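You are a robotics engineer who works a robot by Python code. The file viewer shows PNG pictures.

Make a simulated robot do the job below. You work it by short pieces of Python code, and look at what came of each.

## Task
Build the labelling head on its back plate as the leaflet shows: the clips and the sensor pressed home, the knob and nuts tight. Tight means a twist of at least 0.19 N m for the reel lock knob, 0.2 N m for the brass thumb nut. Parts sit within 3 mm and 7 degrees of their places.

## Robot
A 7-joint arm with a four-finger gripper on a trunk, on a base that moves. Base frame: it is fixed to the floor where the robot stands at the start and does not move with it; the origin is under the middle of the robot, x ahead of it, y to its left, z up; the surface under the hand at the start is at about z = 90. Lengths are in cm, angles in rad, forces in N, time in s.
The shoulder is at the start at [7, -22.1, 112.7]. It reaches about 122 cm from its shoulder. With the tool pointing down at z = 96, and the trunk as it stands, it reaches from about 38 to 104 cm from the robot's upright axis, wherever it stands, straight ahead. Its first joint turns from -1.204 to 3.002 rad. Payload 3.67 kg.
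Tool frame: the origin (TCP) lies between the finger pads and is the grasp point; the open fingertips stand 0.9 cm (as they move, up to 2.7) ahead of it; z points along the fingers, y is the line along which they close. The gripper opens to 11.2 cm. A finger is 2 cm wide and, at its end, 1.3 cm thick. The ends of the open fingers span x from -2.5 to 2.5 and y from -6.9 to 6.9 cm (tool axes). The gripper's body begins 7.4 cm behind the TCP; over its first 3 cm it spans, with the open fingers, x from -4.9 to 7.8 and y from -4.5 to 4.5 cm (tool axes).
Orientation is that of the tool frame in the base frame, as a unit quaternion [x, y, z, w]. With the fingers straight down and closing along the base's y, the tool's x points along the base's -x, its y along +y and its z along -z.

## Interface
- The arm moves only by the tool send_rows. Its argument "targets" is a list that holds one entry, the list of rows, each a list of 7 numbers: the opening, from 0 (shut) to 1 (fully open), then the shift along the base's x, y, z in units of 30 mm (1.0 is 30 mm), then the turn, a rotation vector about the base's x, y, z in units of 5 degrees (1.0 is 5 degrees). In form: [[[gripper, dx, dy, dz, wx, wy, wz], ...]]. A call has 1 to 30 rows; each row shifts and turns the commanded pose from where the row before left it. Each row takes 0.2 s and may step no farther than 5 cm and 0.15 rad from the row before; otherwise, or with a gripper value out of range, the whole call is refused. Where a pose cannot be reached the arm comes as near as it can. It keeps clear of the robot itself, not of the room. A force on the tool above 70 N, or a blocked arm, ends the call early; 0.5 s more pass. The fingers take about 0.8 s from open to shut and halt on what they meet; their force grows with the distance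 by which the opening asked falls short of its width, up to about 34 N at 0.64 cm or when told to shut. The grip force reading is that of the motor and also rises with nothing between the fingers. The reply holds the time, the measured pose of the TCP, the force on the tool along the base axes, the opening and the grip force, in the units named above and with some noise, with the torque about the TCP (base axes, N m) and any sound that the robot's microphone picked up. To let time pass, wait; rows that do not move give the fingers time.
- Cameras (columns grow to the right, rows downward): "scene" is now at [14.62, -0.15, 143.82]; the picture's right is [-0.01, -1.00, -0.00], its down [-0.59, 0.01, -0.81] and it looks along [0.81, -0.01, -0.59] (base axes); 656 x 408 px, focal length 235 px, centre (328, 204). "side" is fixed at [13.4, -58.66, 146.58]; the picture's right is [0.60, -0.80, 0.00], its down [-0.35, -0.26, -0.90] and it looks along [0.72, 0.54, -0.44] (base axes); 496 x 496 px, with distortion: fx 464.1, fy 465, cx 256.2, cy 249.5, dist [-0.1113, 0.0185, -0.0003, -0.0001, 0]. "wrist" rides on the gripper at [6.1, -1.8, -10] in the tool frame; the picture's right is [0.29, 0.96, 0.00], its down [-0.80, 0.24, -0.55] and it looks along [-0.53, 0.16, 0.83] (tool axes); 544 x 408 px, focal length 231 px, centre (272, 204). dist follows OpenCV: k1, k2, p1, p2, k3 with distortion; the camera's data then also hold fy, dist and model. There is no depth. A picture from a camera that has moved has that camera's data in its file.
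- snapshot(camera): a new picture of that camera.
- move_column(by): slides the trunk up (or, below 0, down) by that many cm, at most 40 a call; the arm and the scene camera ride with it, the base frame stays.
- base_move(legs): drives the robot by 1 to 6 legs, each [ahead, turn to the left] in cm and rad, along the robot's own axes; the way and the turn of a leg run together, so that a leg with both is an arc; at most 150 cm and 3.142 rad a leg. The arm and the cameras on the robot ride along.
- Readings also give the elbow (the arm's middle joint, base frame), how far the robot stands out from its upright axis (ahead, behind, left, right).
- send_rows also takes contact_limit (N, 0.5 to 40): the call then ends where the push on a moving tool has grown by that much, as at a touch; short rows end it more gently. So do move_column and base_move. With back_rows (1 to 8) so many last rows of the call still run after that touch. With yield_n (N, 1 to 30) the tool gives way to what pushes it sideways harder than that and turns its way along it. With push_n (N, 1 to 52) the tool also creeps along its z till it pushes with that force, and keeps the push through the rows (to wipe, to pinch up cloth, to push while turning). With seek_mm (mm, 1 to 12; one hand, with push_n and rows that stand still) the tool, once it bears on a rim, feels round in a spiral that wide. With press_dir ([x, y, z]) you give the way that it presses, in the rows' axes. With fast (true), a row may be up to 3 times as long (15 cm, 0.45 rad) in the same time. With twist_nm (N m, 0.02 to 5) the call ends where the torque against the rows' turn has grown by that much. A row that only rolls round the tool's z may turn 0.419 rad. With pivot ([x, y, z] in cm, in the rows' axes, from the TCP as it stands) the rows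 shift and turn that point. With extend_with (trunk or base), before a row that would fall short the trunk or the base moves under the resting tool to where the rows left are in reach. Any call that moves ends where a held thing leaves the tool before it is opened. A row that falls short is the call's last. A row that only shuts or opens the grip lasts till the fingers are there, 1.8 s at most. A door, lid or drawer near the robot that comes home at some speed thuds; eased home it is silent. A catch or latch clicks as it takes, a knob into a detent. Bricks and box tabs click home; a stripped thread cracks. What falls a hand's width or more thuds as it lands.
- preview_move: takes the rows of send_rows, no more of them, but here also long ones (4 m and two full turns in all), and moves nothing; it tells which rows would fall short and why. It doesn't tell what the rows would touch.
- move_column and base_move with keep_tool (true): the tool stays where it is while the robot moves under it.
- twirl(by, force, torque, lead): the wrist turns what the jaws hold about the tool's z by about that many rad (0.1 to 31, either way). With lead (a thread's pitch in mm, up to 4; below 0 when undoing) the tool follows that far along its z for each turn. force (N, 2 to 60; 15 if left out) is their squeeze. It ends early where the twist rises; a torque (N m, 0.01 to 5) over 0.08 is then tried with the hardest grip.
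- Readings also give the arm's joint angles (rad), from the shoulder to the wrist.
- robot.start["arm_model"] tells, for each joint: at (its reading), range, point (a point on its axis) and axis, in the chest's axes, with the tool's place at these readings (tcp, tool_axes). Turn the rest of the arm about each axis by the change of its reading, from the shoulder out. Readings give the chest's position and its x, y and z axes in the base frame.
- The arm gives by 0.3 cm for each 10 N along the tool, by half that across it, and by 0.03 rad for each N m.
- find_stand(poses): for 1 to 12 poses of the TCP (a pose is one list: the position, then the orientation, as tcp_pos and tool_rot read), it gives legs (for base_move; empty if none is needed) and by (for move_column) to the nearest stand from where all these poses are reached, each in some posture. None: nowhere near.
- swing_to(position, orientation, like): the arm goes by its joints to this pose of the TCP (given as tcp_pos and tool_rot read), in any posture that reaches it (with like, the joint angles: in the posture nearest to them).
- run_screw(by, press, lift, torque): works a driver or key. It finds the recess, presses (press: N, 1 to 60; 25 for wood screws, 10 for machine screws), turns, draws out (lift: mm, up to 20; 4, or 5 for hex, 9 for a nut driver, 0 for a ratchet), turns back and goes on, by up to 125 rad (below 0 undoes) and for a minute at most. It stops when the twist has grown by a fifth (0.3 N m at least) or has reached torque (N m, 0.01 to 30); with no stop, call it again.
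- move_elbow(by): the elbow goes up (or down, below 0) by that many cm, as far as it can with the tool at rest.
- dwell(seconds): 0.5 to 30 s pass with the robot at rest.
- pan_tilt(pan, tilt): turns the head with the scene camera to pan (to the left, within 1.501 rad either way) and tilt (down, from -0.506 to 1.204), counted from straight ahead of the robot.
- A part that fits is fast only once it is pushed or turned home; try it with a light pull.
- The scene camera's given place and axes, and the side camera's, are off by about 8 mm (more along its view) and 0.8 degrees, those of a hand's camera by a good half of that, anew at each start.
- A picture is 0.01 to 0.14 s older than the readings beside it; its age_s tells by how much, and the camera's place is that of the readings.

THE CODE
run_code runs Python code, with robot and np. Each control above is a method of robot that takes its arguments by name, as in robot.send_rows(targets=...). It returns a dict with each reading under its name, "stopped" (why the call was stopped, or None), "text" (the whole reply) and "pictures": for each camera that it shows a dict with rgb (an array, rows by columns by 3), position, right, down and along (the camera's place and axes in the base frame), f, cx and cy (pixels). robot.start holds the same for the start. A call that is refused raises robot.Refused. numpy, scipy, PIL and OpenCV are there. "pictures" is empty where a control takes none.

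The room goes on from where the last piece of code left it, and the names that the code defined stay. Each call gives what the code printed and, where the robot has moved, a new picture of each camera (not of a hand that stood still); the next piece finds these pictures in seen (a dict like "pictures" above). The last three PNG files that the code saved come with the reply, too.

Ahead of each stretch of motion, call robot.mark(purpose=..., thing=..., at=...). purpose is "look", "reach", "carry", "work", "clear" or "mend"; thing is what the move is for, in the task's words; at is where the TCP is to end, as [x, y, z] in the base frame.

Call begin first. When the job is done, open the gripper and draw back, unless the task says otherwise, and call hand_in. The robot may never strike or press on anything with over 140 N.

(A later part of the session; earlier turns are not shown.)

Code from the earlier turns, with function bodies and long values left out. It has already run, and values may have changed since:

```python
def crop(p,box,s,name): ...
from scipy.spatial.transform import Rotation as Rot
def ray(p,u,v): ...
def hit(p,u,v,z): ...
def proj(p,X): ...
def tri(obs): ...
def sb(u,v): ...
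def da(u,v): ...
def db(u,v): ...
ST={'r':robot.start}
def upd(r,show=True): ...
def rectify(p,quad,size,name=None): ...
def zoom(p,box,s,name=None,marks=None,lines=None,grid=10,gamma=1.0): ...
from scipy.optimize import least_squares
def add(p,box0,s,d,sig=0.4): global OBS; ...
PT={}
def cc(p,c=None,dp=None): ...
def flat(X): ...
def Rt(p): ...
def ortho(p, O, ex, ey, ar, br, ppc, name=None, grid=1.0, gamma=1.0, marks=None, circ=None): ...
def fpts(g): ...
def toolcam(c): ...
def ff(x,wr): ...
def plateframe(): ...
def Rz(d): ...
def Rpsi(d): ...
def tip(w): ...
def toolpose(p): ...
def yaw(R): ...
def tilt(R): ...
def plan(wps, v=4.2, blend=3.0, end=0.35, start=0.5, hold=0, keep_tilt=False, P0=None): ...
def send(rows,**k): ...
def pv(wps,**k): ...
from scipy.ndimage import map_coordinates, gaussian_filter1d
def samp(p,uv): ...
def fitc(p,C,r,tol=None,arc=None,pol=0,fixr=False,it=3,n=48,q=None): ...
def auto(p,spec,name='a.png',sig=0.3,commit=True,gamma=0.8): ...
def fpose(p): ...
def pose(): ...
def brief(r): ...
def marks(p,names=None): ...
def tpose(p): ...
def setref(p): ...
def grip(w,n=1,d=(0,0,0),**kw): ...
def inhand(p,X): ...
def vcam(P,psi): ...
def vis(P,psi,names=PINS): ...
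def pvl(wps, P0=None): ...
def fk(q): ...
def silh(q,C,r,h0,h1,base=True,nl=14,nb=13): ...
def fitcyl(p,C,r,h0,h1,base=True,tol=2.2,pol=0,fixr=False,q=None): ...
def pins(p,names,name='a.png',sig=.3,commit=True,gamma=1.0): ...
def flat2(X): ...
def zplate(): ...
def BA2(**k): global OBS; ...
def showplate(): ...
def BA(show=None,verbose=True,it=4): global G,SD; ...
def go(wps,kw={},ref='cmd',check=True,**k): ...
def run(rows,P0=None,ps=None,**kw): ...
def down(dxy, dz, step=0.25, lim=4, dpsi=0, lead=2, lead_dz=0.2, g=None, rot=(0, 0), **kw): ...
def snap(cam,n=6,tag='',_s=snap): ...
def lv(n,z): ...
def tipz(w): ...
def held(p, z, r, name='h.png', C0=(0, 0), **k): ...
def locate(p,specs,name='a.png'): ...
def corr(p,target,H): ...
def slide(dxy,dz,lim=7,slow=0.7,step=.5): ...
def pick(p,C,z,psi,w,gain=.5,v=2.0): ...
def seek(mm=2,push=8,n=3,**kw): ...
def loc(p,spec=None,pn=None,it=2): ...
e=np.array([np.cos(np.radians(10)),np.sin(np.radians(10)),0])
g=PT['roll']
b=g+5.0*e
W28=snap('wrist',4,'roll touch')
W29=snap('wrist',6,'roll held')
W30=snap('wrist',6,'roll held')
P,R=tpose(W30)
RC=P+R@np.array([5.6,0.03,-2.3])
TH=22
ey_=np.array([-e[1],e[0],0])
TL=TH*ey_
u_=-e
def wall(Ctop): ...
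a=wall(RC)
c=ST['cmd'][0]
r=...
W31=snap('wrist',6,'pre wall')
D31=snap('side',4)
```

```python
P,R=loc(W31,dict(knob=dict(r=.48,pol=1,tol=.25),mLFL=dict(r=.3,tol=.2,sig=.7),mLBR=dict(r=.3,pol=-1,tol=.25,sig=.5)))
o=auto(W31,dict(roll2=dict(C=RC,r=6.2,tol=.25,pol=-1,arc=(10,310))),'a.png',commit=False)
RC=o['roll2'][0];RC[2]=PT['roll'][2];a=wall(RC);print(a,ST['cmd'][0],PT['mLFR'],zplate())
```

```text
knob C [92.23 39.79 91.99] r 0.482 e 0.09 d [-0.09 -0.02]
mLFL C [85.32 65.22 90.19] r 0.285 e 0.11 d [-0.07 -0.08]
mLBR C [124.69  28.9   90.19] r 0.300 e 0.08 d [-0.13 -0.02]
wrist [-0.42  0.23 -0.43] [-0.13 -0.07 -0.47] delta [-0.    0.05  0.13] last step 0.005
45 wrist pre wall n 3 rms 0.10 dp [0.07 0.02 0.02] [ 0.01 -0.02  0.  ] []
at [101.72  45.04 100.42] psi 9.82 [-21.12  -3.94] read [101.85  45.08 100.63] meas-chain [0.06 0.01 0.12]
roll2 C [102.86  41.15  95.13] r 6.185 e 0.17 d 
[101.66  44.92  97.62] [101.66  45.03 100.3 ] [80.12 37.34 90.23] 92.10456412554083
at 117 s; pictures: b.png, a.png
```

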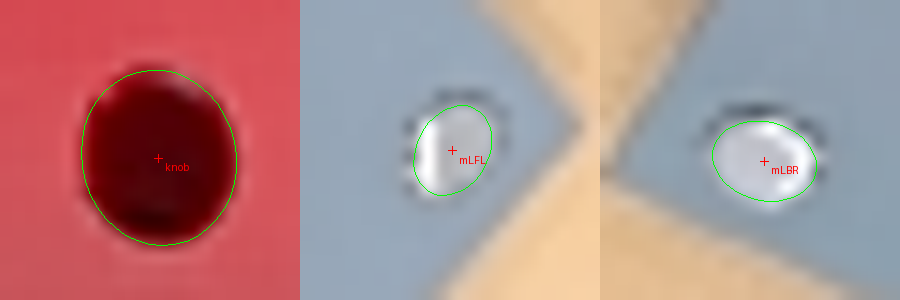

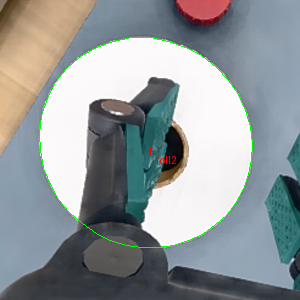

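```python
robot.mark(purpose='reach',thing='label roll',at=list(a))
r=go([([a[0]-.03,a[1],99.3],10,6.0,TL),([a[0]-.03,a[1],97.48],10,6.0,TL)],v=.5,blend=.3,kw=dict(contact_limit=4))
if not r['stopped']: r=grip(0,n=3)
W32=snap('wrist',6,'wall held'); zoom(W32,(0,0,544,310),2.8,'a.png',grid=20)
D32=snap('side',4);zoom(D32,(130,150,220,240),11,'b.png')
```

```text
t118.5 P [101.56  44.82  97.68] psi 9.84 tilt [-21.15  -3.85] F [0.8, 0.1, 1.2] T [0.0, -0.02, 0.02] w 6.04 gf 0.0 j7 0.52 | stop: None []
   cmd [101.63  44.92  97.48] meas-cmd [-0.07 -0.1   0.2 ]
t119.7 P [101.58  44.81  97.71] psi 9.83 tilt [-21.16  -3.93] F [-0.2, -0.2, 0.7] T [-0.07, -0.13, 0.05] w 4.48 gf 33.7 j7 0.52 | stop: None ['mean force: [0.18, 0.34, 0.86]']
   cmd [101.63  44.92  97.48] meas-cmd [-0.05 -0.12  0.23]
at 120 s; pictures: scene, wrist, side, a.png, b.png
```

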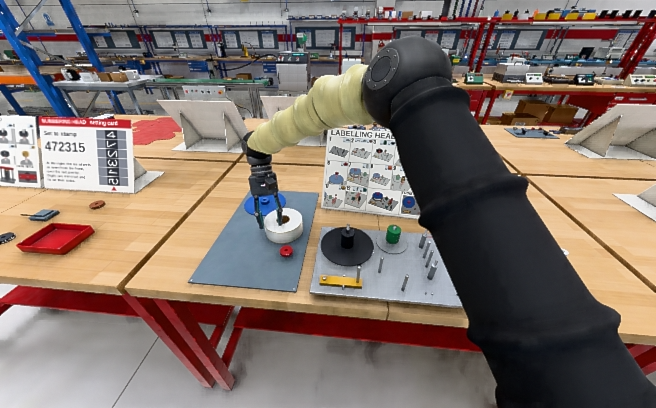

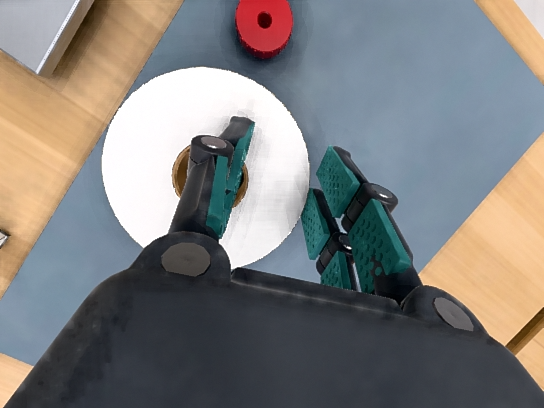

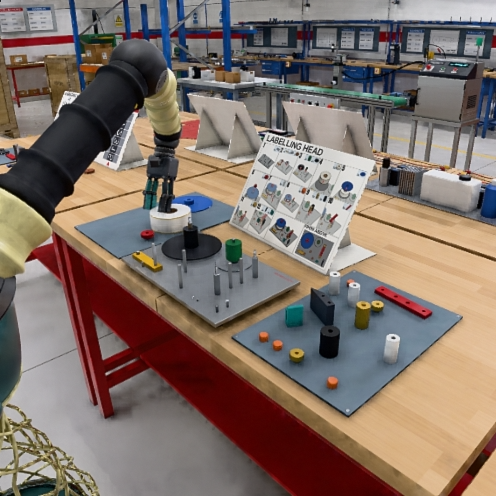

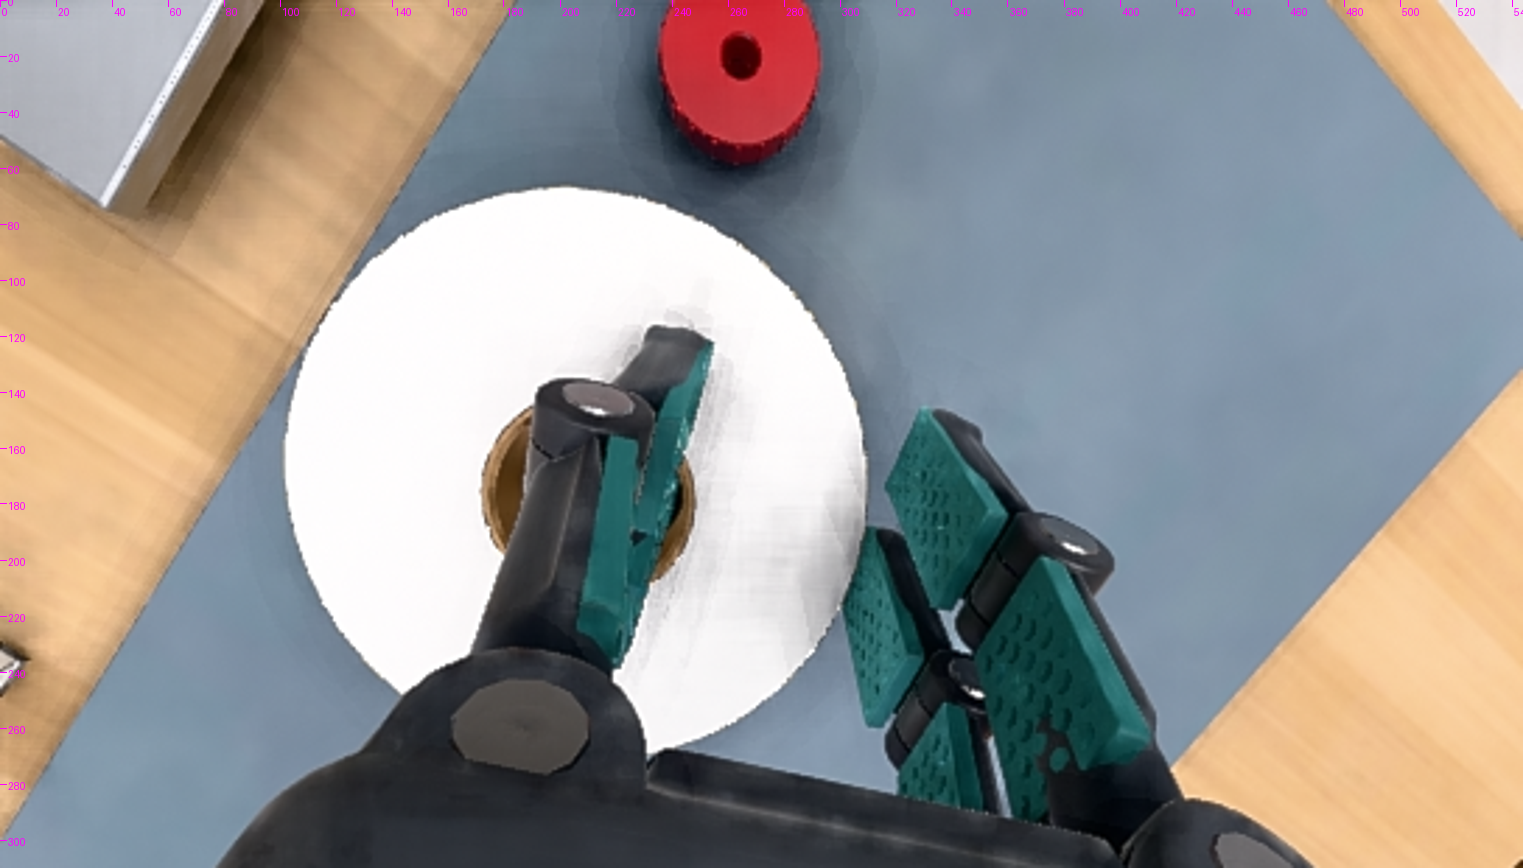

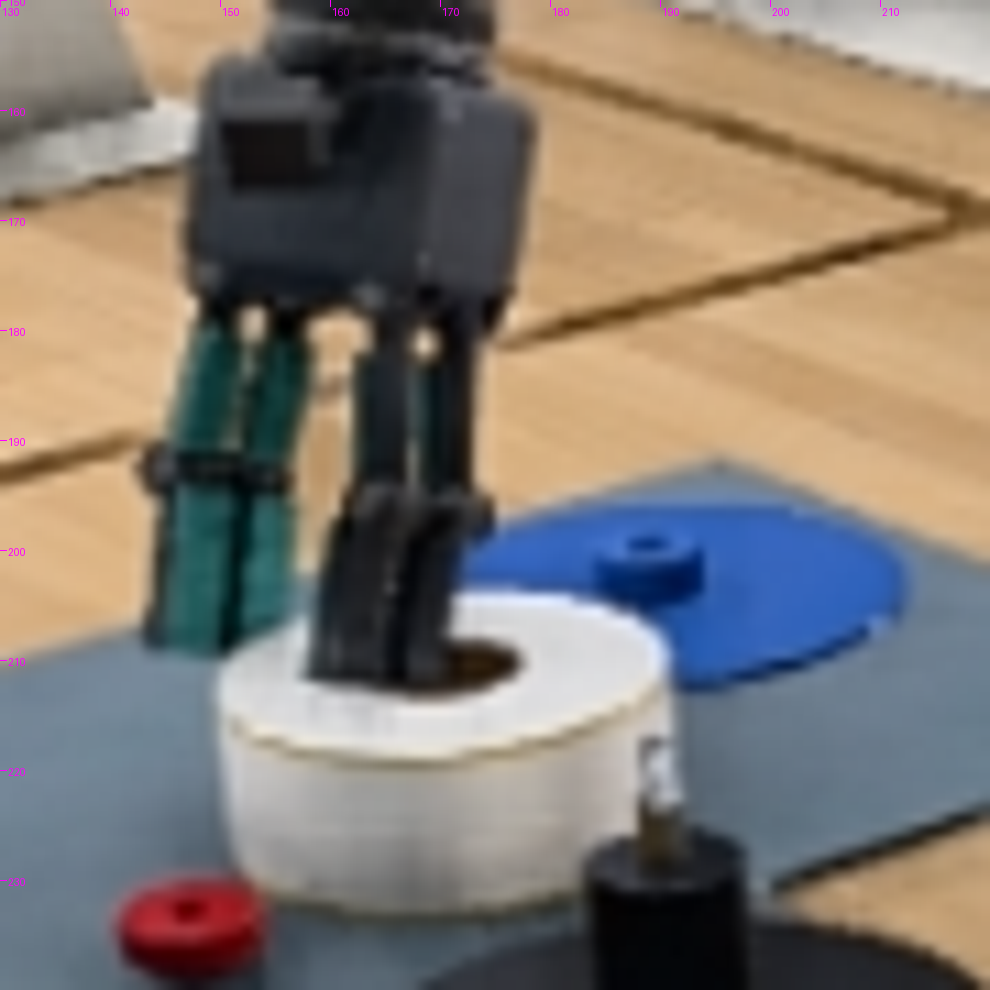

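```python
def fit3(p,C,n,circles,it=3,tol=.25,name=None,prior=0.03):
    # rings (r, depth below the top, arcs, pol) round one axis, in the base frame
    q=cc(p);x=np.r_[C,n[0]/n[2],n[1]/n[2]];x0=x.copy()
    def pts(x,r,dz,th):
        nn=np.array([x[3],x[4],1]);nn/=np.linalg.norm(nn);a=np.cross([0,1,0],nn);a/=np.linalg.norm(a);b=np.cross(nn,a)
        return x[:3]-dz*nn+np.asarray(r)[...,None]*(np.cos(th)[...,None]*a+np.sin(th)[...,None]*b)
    for k in range(it):
        D=[]
        for r,dz,arcs,pol in circles:
            th=np.radians(np.concatenate([np.arange(a,b,4 if r>3 else 8) for a,b in arcs]));t=(tol if k==0 else .12)
            rr=np.linspace(r-t,r+t,41);X=pts(x,rr[None,:]+0*th[:,None],dz,th[:,None]+0*rr[None,:]);uv=proj(q,X.reshape(-1,3)).reshape(len(th),41,2)
            st=np.linalg.norm(uv[:,1]-uv[:,0],axis=-1).mean();g=gaussian_filter1d(samp(p,uv),.6/st,axis=1,order=1,mode='nearest');m=np.maximum(pol*g.sum(-1),0) if pol else np.linalg.norm(g,axis=-1)
            j=m[:,1:-1].argmax(1)+1;i=np.arange(len(th));E=uv[i,j];N=uv[:,30]-uv[:,10];T=proj(q,pts(x,r+0*th,dz,th+.01))-proj(q,pts(x,r+0*th,dz,th));N=np.c_[T[:,1],-T[:,0]];N/=np.linalg.norm(N,axis=1)[:,None]
            D.append((r,dz,th,E,N,np.minimum(m[i,j]/np.percentile(m[i,j],60),1)*(j>1)*(j<39)))
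        s=least_squares(lambda x:np.concatenate([w*((proj(q,pts(x,r+0*th,dz,th))-E)*N).sum(1) for r,dz,th,E,N,w in D]+[(x[3:]-x0[3:])/prior*.3]),x,loss='cauchy',f_scale=.4);x=s.x
    if name: zoom(p,(0,0,544,310),2.8,name,lines=[proj(q,pts(x,r+np.zeros(90),dz,np.linspace(0,6.284,90))) for r,dz,_,_ in circles],grid=20)
    n=np.r_[x[3:],1];n/=np.linalg.norm(n);P,R=tpose(p)
    print('C',x[:3],'lean deg',np.degrees(x[3:]),'e %.2f'%np.median(np.abs(s.fun)),'in hand',R.T@(x[:3]-P),np.round(R.T@n,3).tolist())
    return x[:3],n
RCIRC=[(6.19,0,[(50,310)],-1),(2.3,0,[(50,120),(240,300)],1)]
C,n=fit3(W32,RC+[0,-.1,0],[0,0,1],RCIRC)
P,R=tpose(W32);HR=R.T@(C-P);NR=R.T@n
robot.mark(purpose='carry',thing='label roll',at=[90.7,25.2,102.5])
r=run([[0,0,0,.3/3,0,0,0],[0,0,0,.5/3,0,0,0],[0,0,0,.4/3,0,0,0]]+[[0]*7]*4)
W33=snap('wrist',6,'wall lifted');P,R=tpose(W33);C,n=fit3(W33,P+R@HR,R@NR,RCIRC,name='a.png')
```

```text
C [102.8   41.    95.13] lean deg [-0.41 -0.24] e 0.14 in hand [-1.48 -3.95  2.21] [0.383, -0.007, -0.924]
t121.2 P [101.68  45.06  98.71] psi 10.00 tilt [-21.21  -3.75] F [0.1, 0.4, -4.2] T [0.22, 0.07, -0.03] w 4.44 gf 34.0 j7 0.52 | stop: None ['mean force: [0.07, 0.13, -4.06]']
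   cmd [101.63  44.92  98.68] meas-cmd [0.05 0.14 0.03]
C [102.9   41.26  96.1 ] lean deg [-0.49 -0.5 ] e 0.13 in hand [-1.48 -3.95  2.21] [0.385, -0.007, -0.923]
at 121 s; pictures: scene, wrist, side, a.png
```

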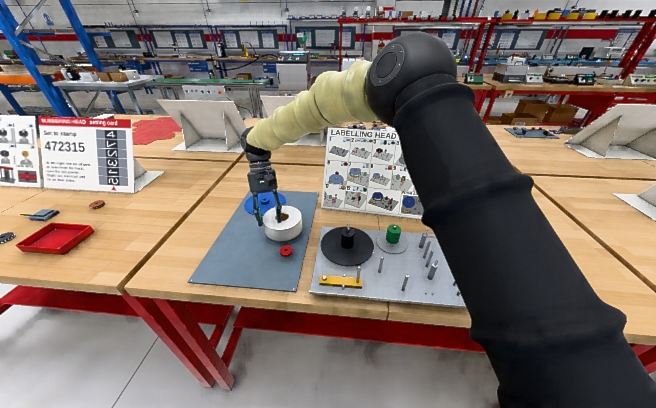

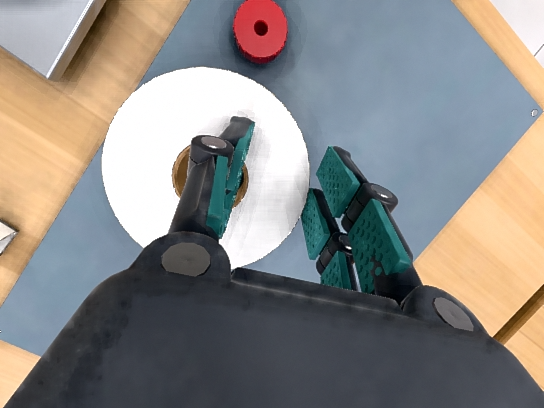

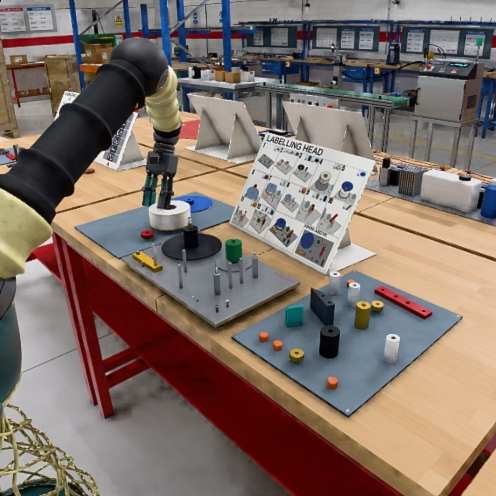

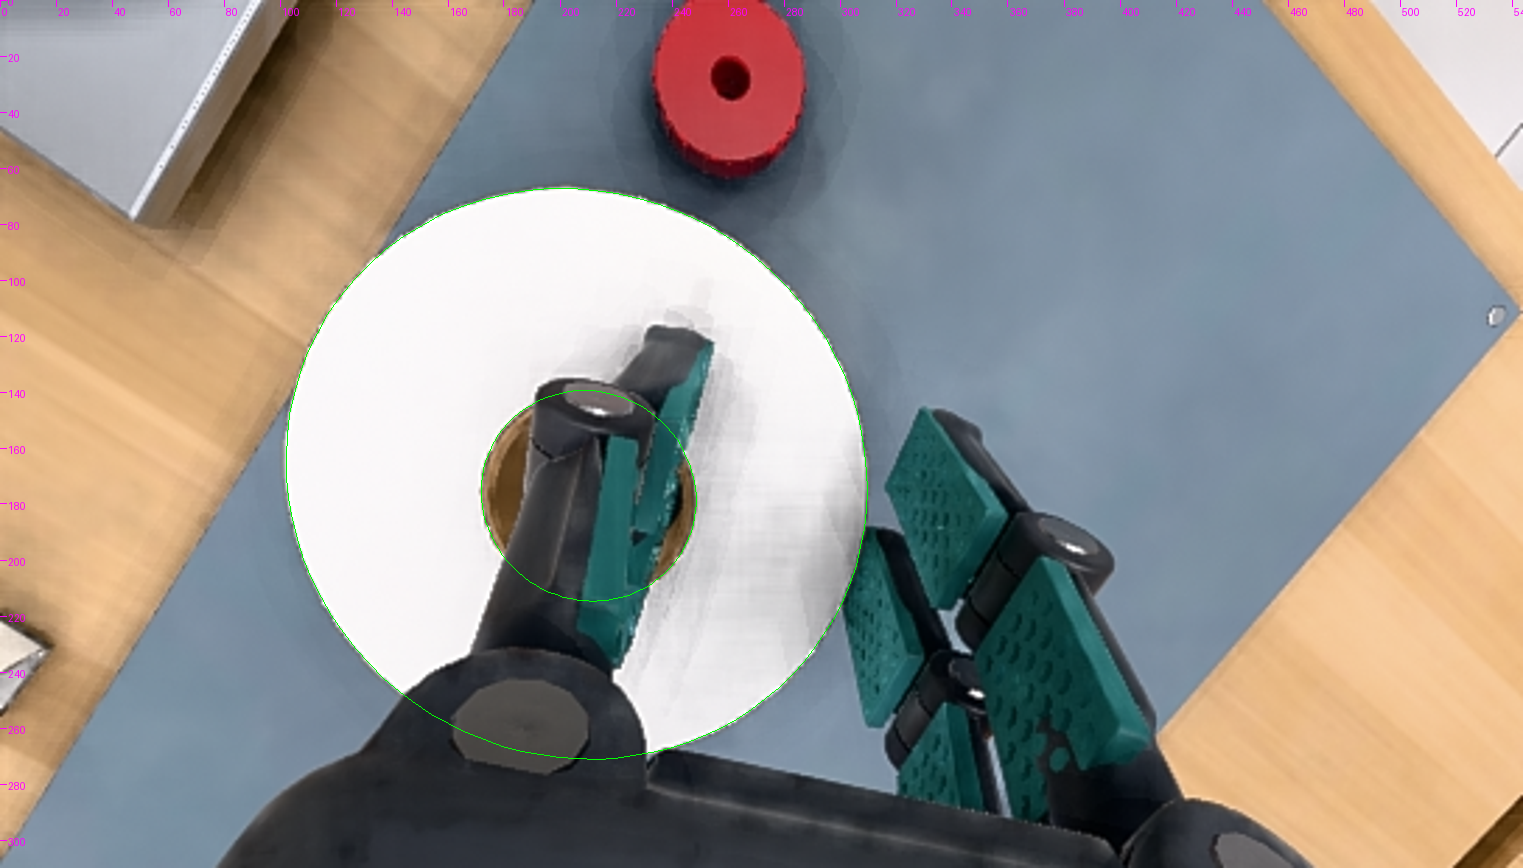

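```python
off=R@HR;T=PT['reel'];tg=T-off;print(off,tg);c=ST['cmd'][0]
r=go([([c[0],c[1],109],10,0,TL),([tg[0]+3,tg[1]+5,110.5],10,0,TL),([tg[0],tg[1],110.2],10,0,TL),([tg[0],tg[1],106.3],10,0,TL)],blend=[4,3,1.0],v=3,start=.25,end=.14,hold=1)
W34=snap('wrist',6,'roll over hub'); zoom(W34,(0,0,544,310),2.8,'a.png',marks=marks(W34),grid=20)
D34=snap('side',4);zoom(D34,(150,170,240,270),10,'b.png')
```

```text
[ 1.22 -3.8  -2.6 ] [ 90.66  25.28 103.85]
t124.9 P [ 90.58  25.36 106.54] psi 9.87 tilt [-21.3   -3.65] F [-0.1, 0.0, -4.1] T [0.19, 0.07, -0.04] w 4.44 gf 33.9 j7 0.48 | stop: None []
   cmd [ 90.66  25.28 106.3 ] meas-cmd [-0.08  0.08  0.24]
at 125 s; pictures: scene, wrist, side, a.png, b.png
```

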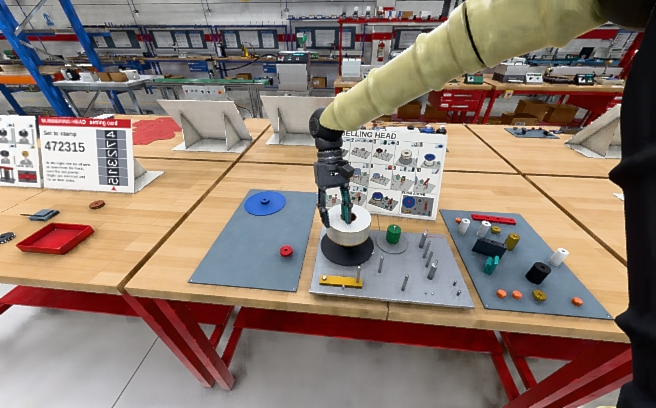

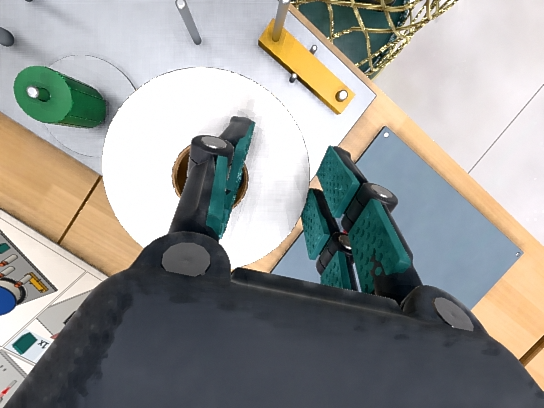

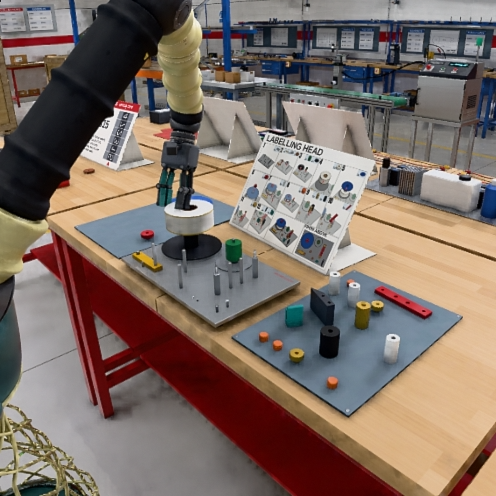

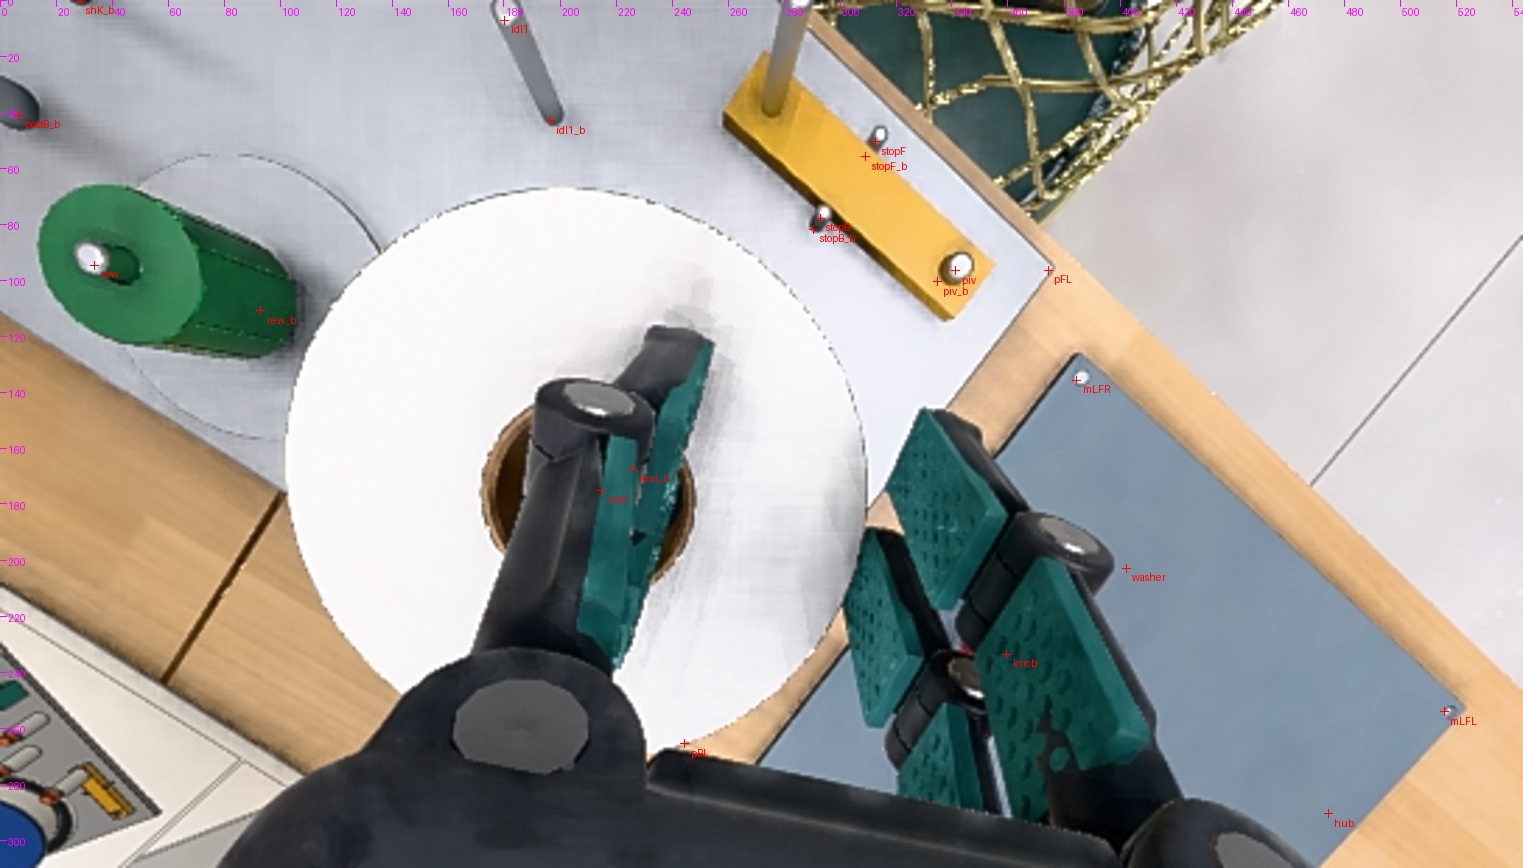

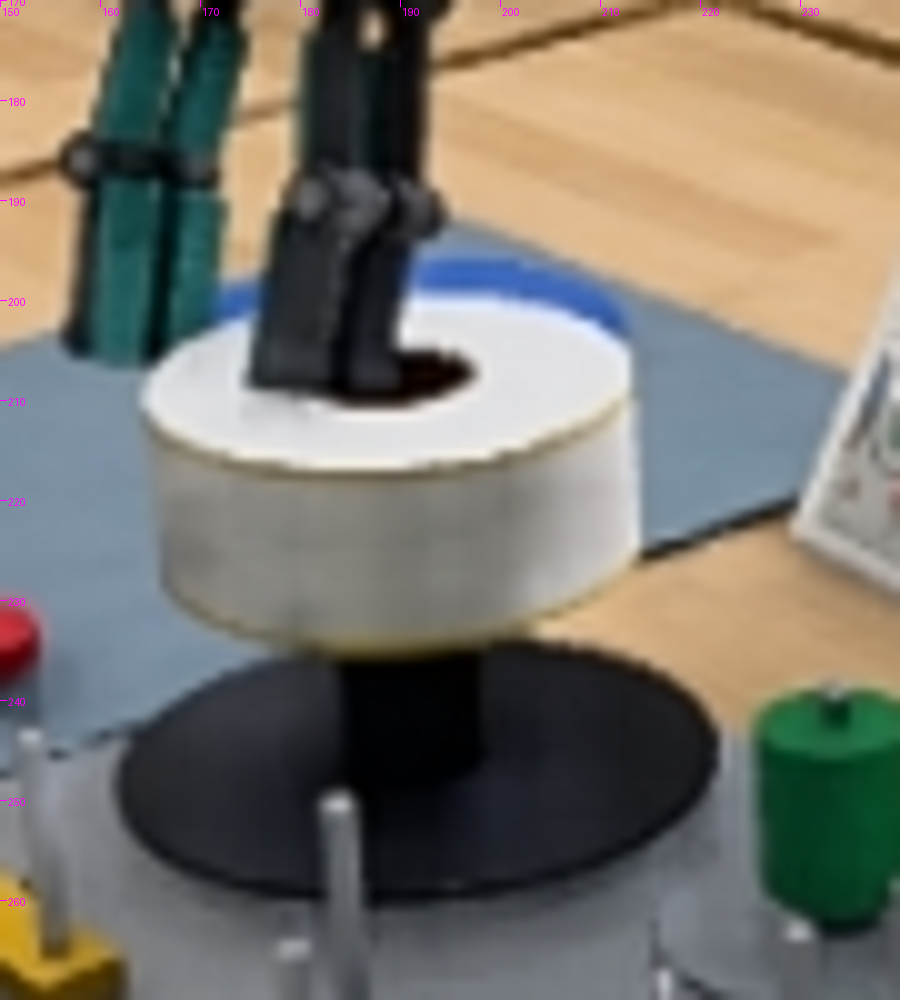

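```python
P,R=loc(W34,dict(rew=dict(r=.29,pol=-1,tol=.15,uv=(32.3,91.6),sig=.4),piv=dict(r=.38,pol=-1,tol=.14,uv=(343,94.7)),stopB=dict(r=.19,pol=-1,tol=.12,uv=(294.3,76)),stopF=dict(r=.19,pol=-1,tol=.12,uv=(314.5,48)),mLFR=dict(r=.3,pol=-1,tol=.2,uv=(386.3,135))),[('idl1',dict(tol=3,h1=4))])
C,n=fit3(W34,P+R@HR,R@NR,RCIRC);nn=R@NR;nn=nn-np.r_[np.radians([-.41,-.24]),0]*0
print('bottom',C-4.83*(n-np.r_[np.radians([-.41,-.24]),0]),C-4.83*n,'reel',PT['reel'])
```

```text
rew C [92.29  7.34 98.73] r 0.328 e 0.19 d [-0.11 -0.13]
piv C [79.92 29.31 93.92] r 0.383 e 0.09 d [-0.24  0.1 ]
stopB C [80.52 24.05 93.43] r 0.183 e 0.05 d [-0.24  0.05]
stopF C [77.35 24.67 93.43] r 0.167 e 0.08 d [-0.28  0.05]
mLFR C [79.93 37.49 90.23] r 0.277 e 0.13 d [-0.19  0.14]
idl1 [81.74 14.06 92.1 ] r 0.389 e 0.07 d [-0.25 -0.02]
wrist [-0.42  0.26 -0.47] [-0.14 -0.08 -0.47] delta [-0.02  0.05  0.1 ] last step 0.048
50 wrist roll over hub n 6 rms 0.35 dp [ 0.11 -0.04 -0.17] [ 0.01 -0.05  0.03] []
at [ 90.73  25.33 106.4 ] psi 9.90 [-21.24  -3.66] read [ 90.7   25.33 106.37] meas-chain [0.07 0.05 0.1 ]
C [ 92.    21.53 103.78] lean deg [ 0.08 -0.23] e 0.16 in hand [-1.54 -3.96  2.2 ] [0.376, -0.003, -0.927]
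bottom [91.96 21.53 98.95] [91.99 21.55 98.95] reel [ 91.89  21.49 101.32]
at 125 s; pictures: b.png, c.png
```

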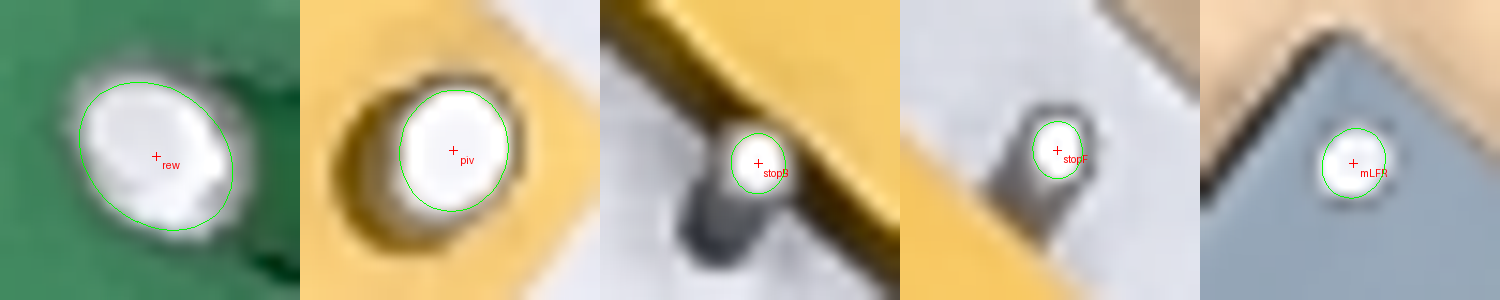

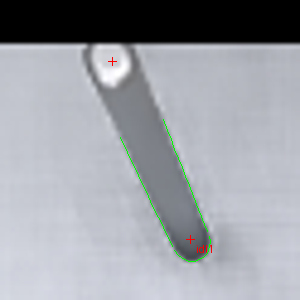

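```python
r=down((-0.02,0.0),3.1,step=.2,lead=1,lead_dz=0.1,lim=7)
W35=snap('wrist',6,'roll on hub');P,R=tpose(W35);C,n=fit3(W35,P+R@HR,R@NR,RCIRC)
D35=snap('side',4);zoom(D35,(150,170,240,270),10,'b.png')
```

```text
t128.5 P [ 90.68  25.26 103.26] psi 9.92 tilt [-21.19  -3.72] F [-1.0, -0.6, -3.9] T [0.14, 0.09, -0.01] w 4.44 gf 33.1 j7 0.48 | stop: None []
   cmd [ 90.64  25.28 103.2 ] meas-cmd [ 0.04 -0.02  0.06]
C [ 91.92  21.45 100.63] lean deg [-0.67 -0.31] e 0.19 in hand [-1.51 -3.96  2.23] [0.387, -0.004, -0.922]
at 129 s; pictures: scene, wrist, side, b.png
```

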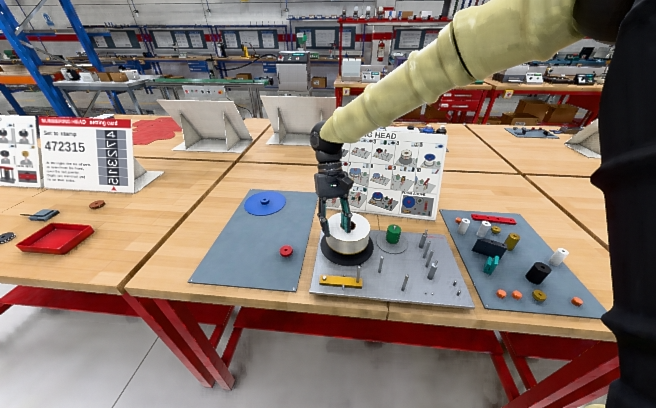

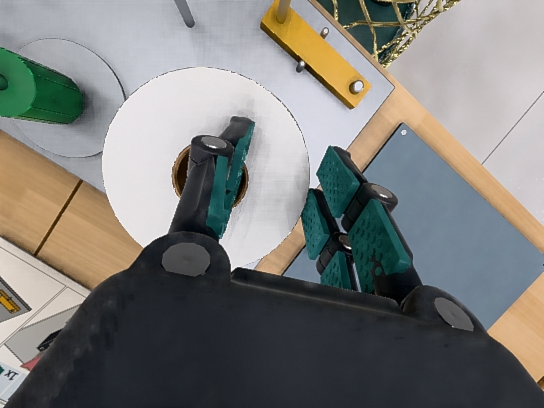

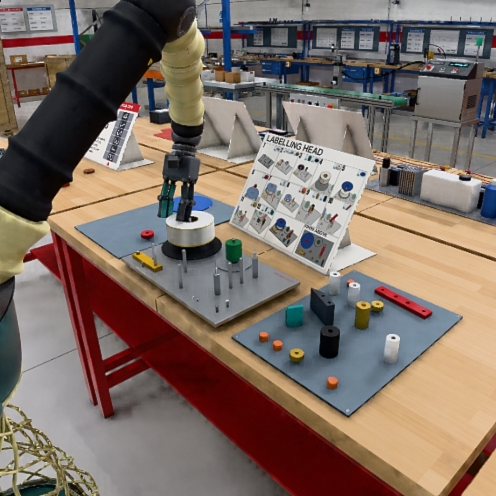

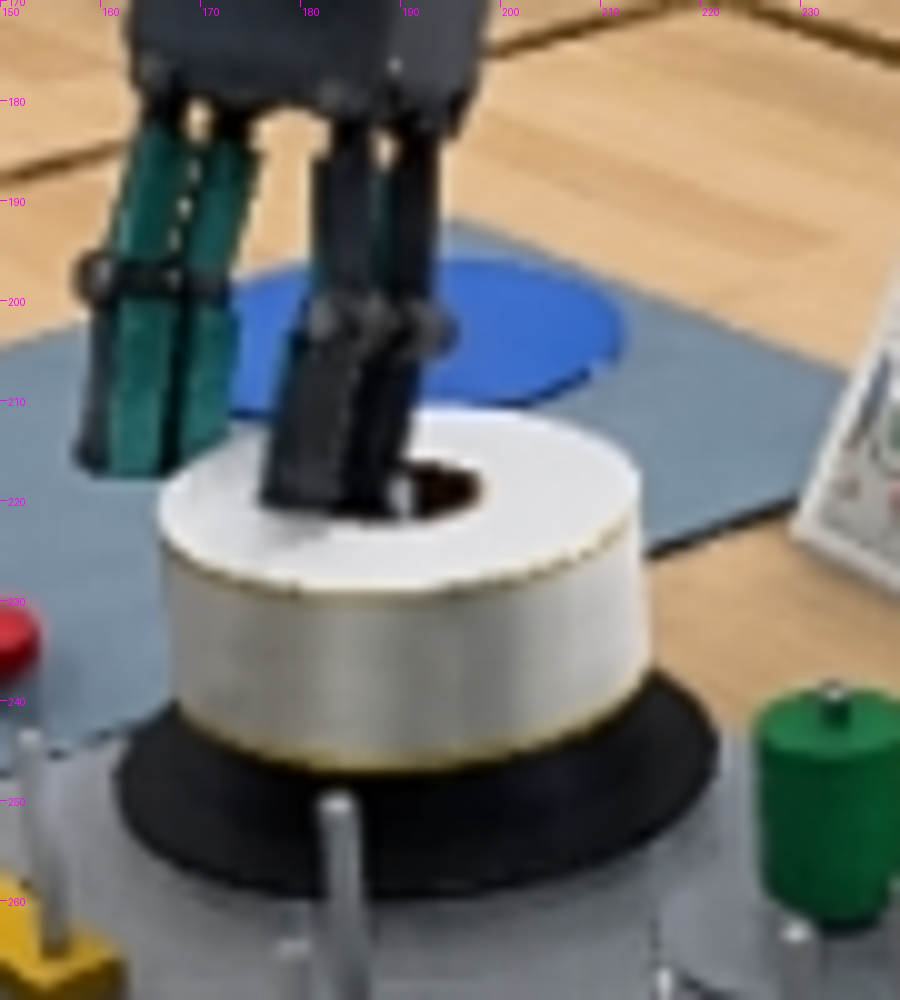

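```python
r=down((0,0.02),1.3,step=.15,lead=1,lead_dz=0.1,lim=4)
W36=snap('wrist',6,'roll on hub');P,R=tpose(W36);C,n=fit3(W36,P+R@HR,R@NR,RCIRC)
```

```text
t130.2 P [ 90.81  25.37 102.83] psi 10.01 tilt [-21.29  -3.62] F [-0.8, 0.4, -4.6] T [0.2, 0.14, -0.08] w 4.44 gf 33.7 j7 0.48 | stop: stopped in row 6: the force on the tool changed by as much as was asked; the commanded pose now lies on the row's line, as far along as the tool got ["stopped in row 6: the force on the tool changed by as much as was asked; the commanded pose now lies on the row's line, as far along as the tool got"]
C [ 92.03  21.58 100.2 ] lean deg [-0.62 -0.47] e 0.18 in hand [-1.5  -3.96  2.23] [0.388, -0.004, -0.922]
at 130 s; pictures: scene, wrist, side
```

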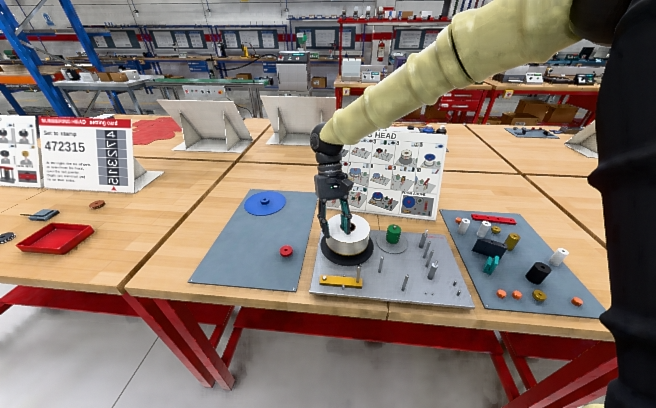

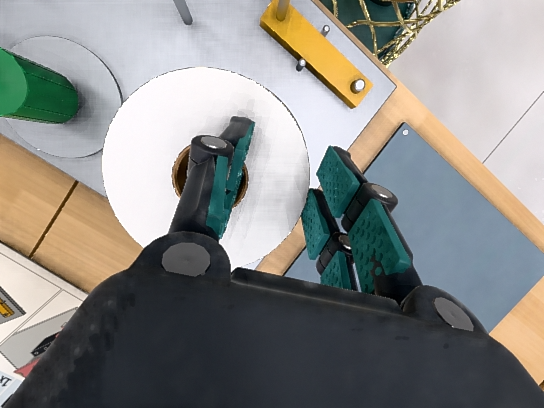

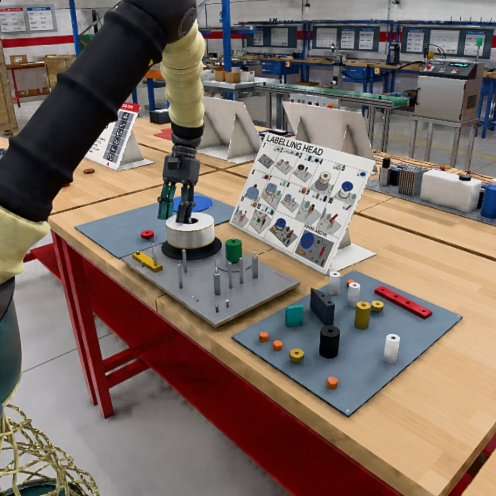

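```python
robot.mark(purpose='clear',thing='label roll',at=[91,26,108])
ST['cmd']=(np.array([90.64,25.30,102.8]),Rot.from_rotvec(np.radians(TL)).as_matrix()@Rpsi(10))
r=grip(4.85,n=3,d=0.1*ey_+[0,0,.05])
W37=snap('wrist',6,'roll released');C,n=fit3(W37,lv('reel',98.15),[0,0,1],RCIRC[:1],tol=.4,name='a.png')
D37=snap('side',4);zoom(D37,(150,170,240,270),10,'b.png')
```

```text
t130.9 P [ 90.74  25.39 102.93] psi 9.90 tilt [-20.9   -3.66] F [-0.7, 1.1, 0.5] T [0.02, -0.01, 0.04] w 4.82 gf 0.1 j7 0.48 | stop: None ['mean force: [-0.11, 0.96, 0.5]']
   cmd [ 90.62  25.4  102.85] meas-cmd [ 0.12 -0.01  0.08]
C [91.8  21.37 98.18] lean deg [-1.3  -0.79] e 0.15 in hand [-2.08 -4.14  4.28] [0.393, -0.01, -0.919]
at 131 s; pictures: scene, wrist, side, a.png, b.png
```

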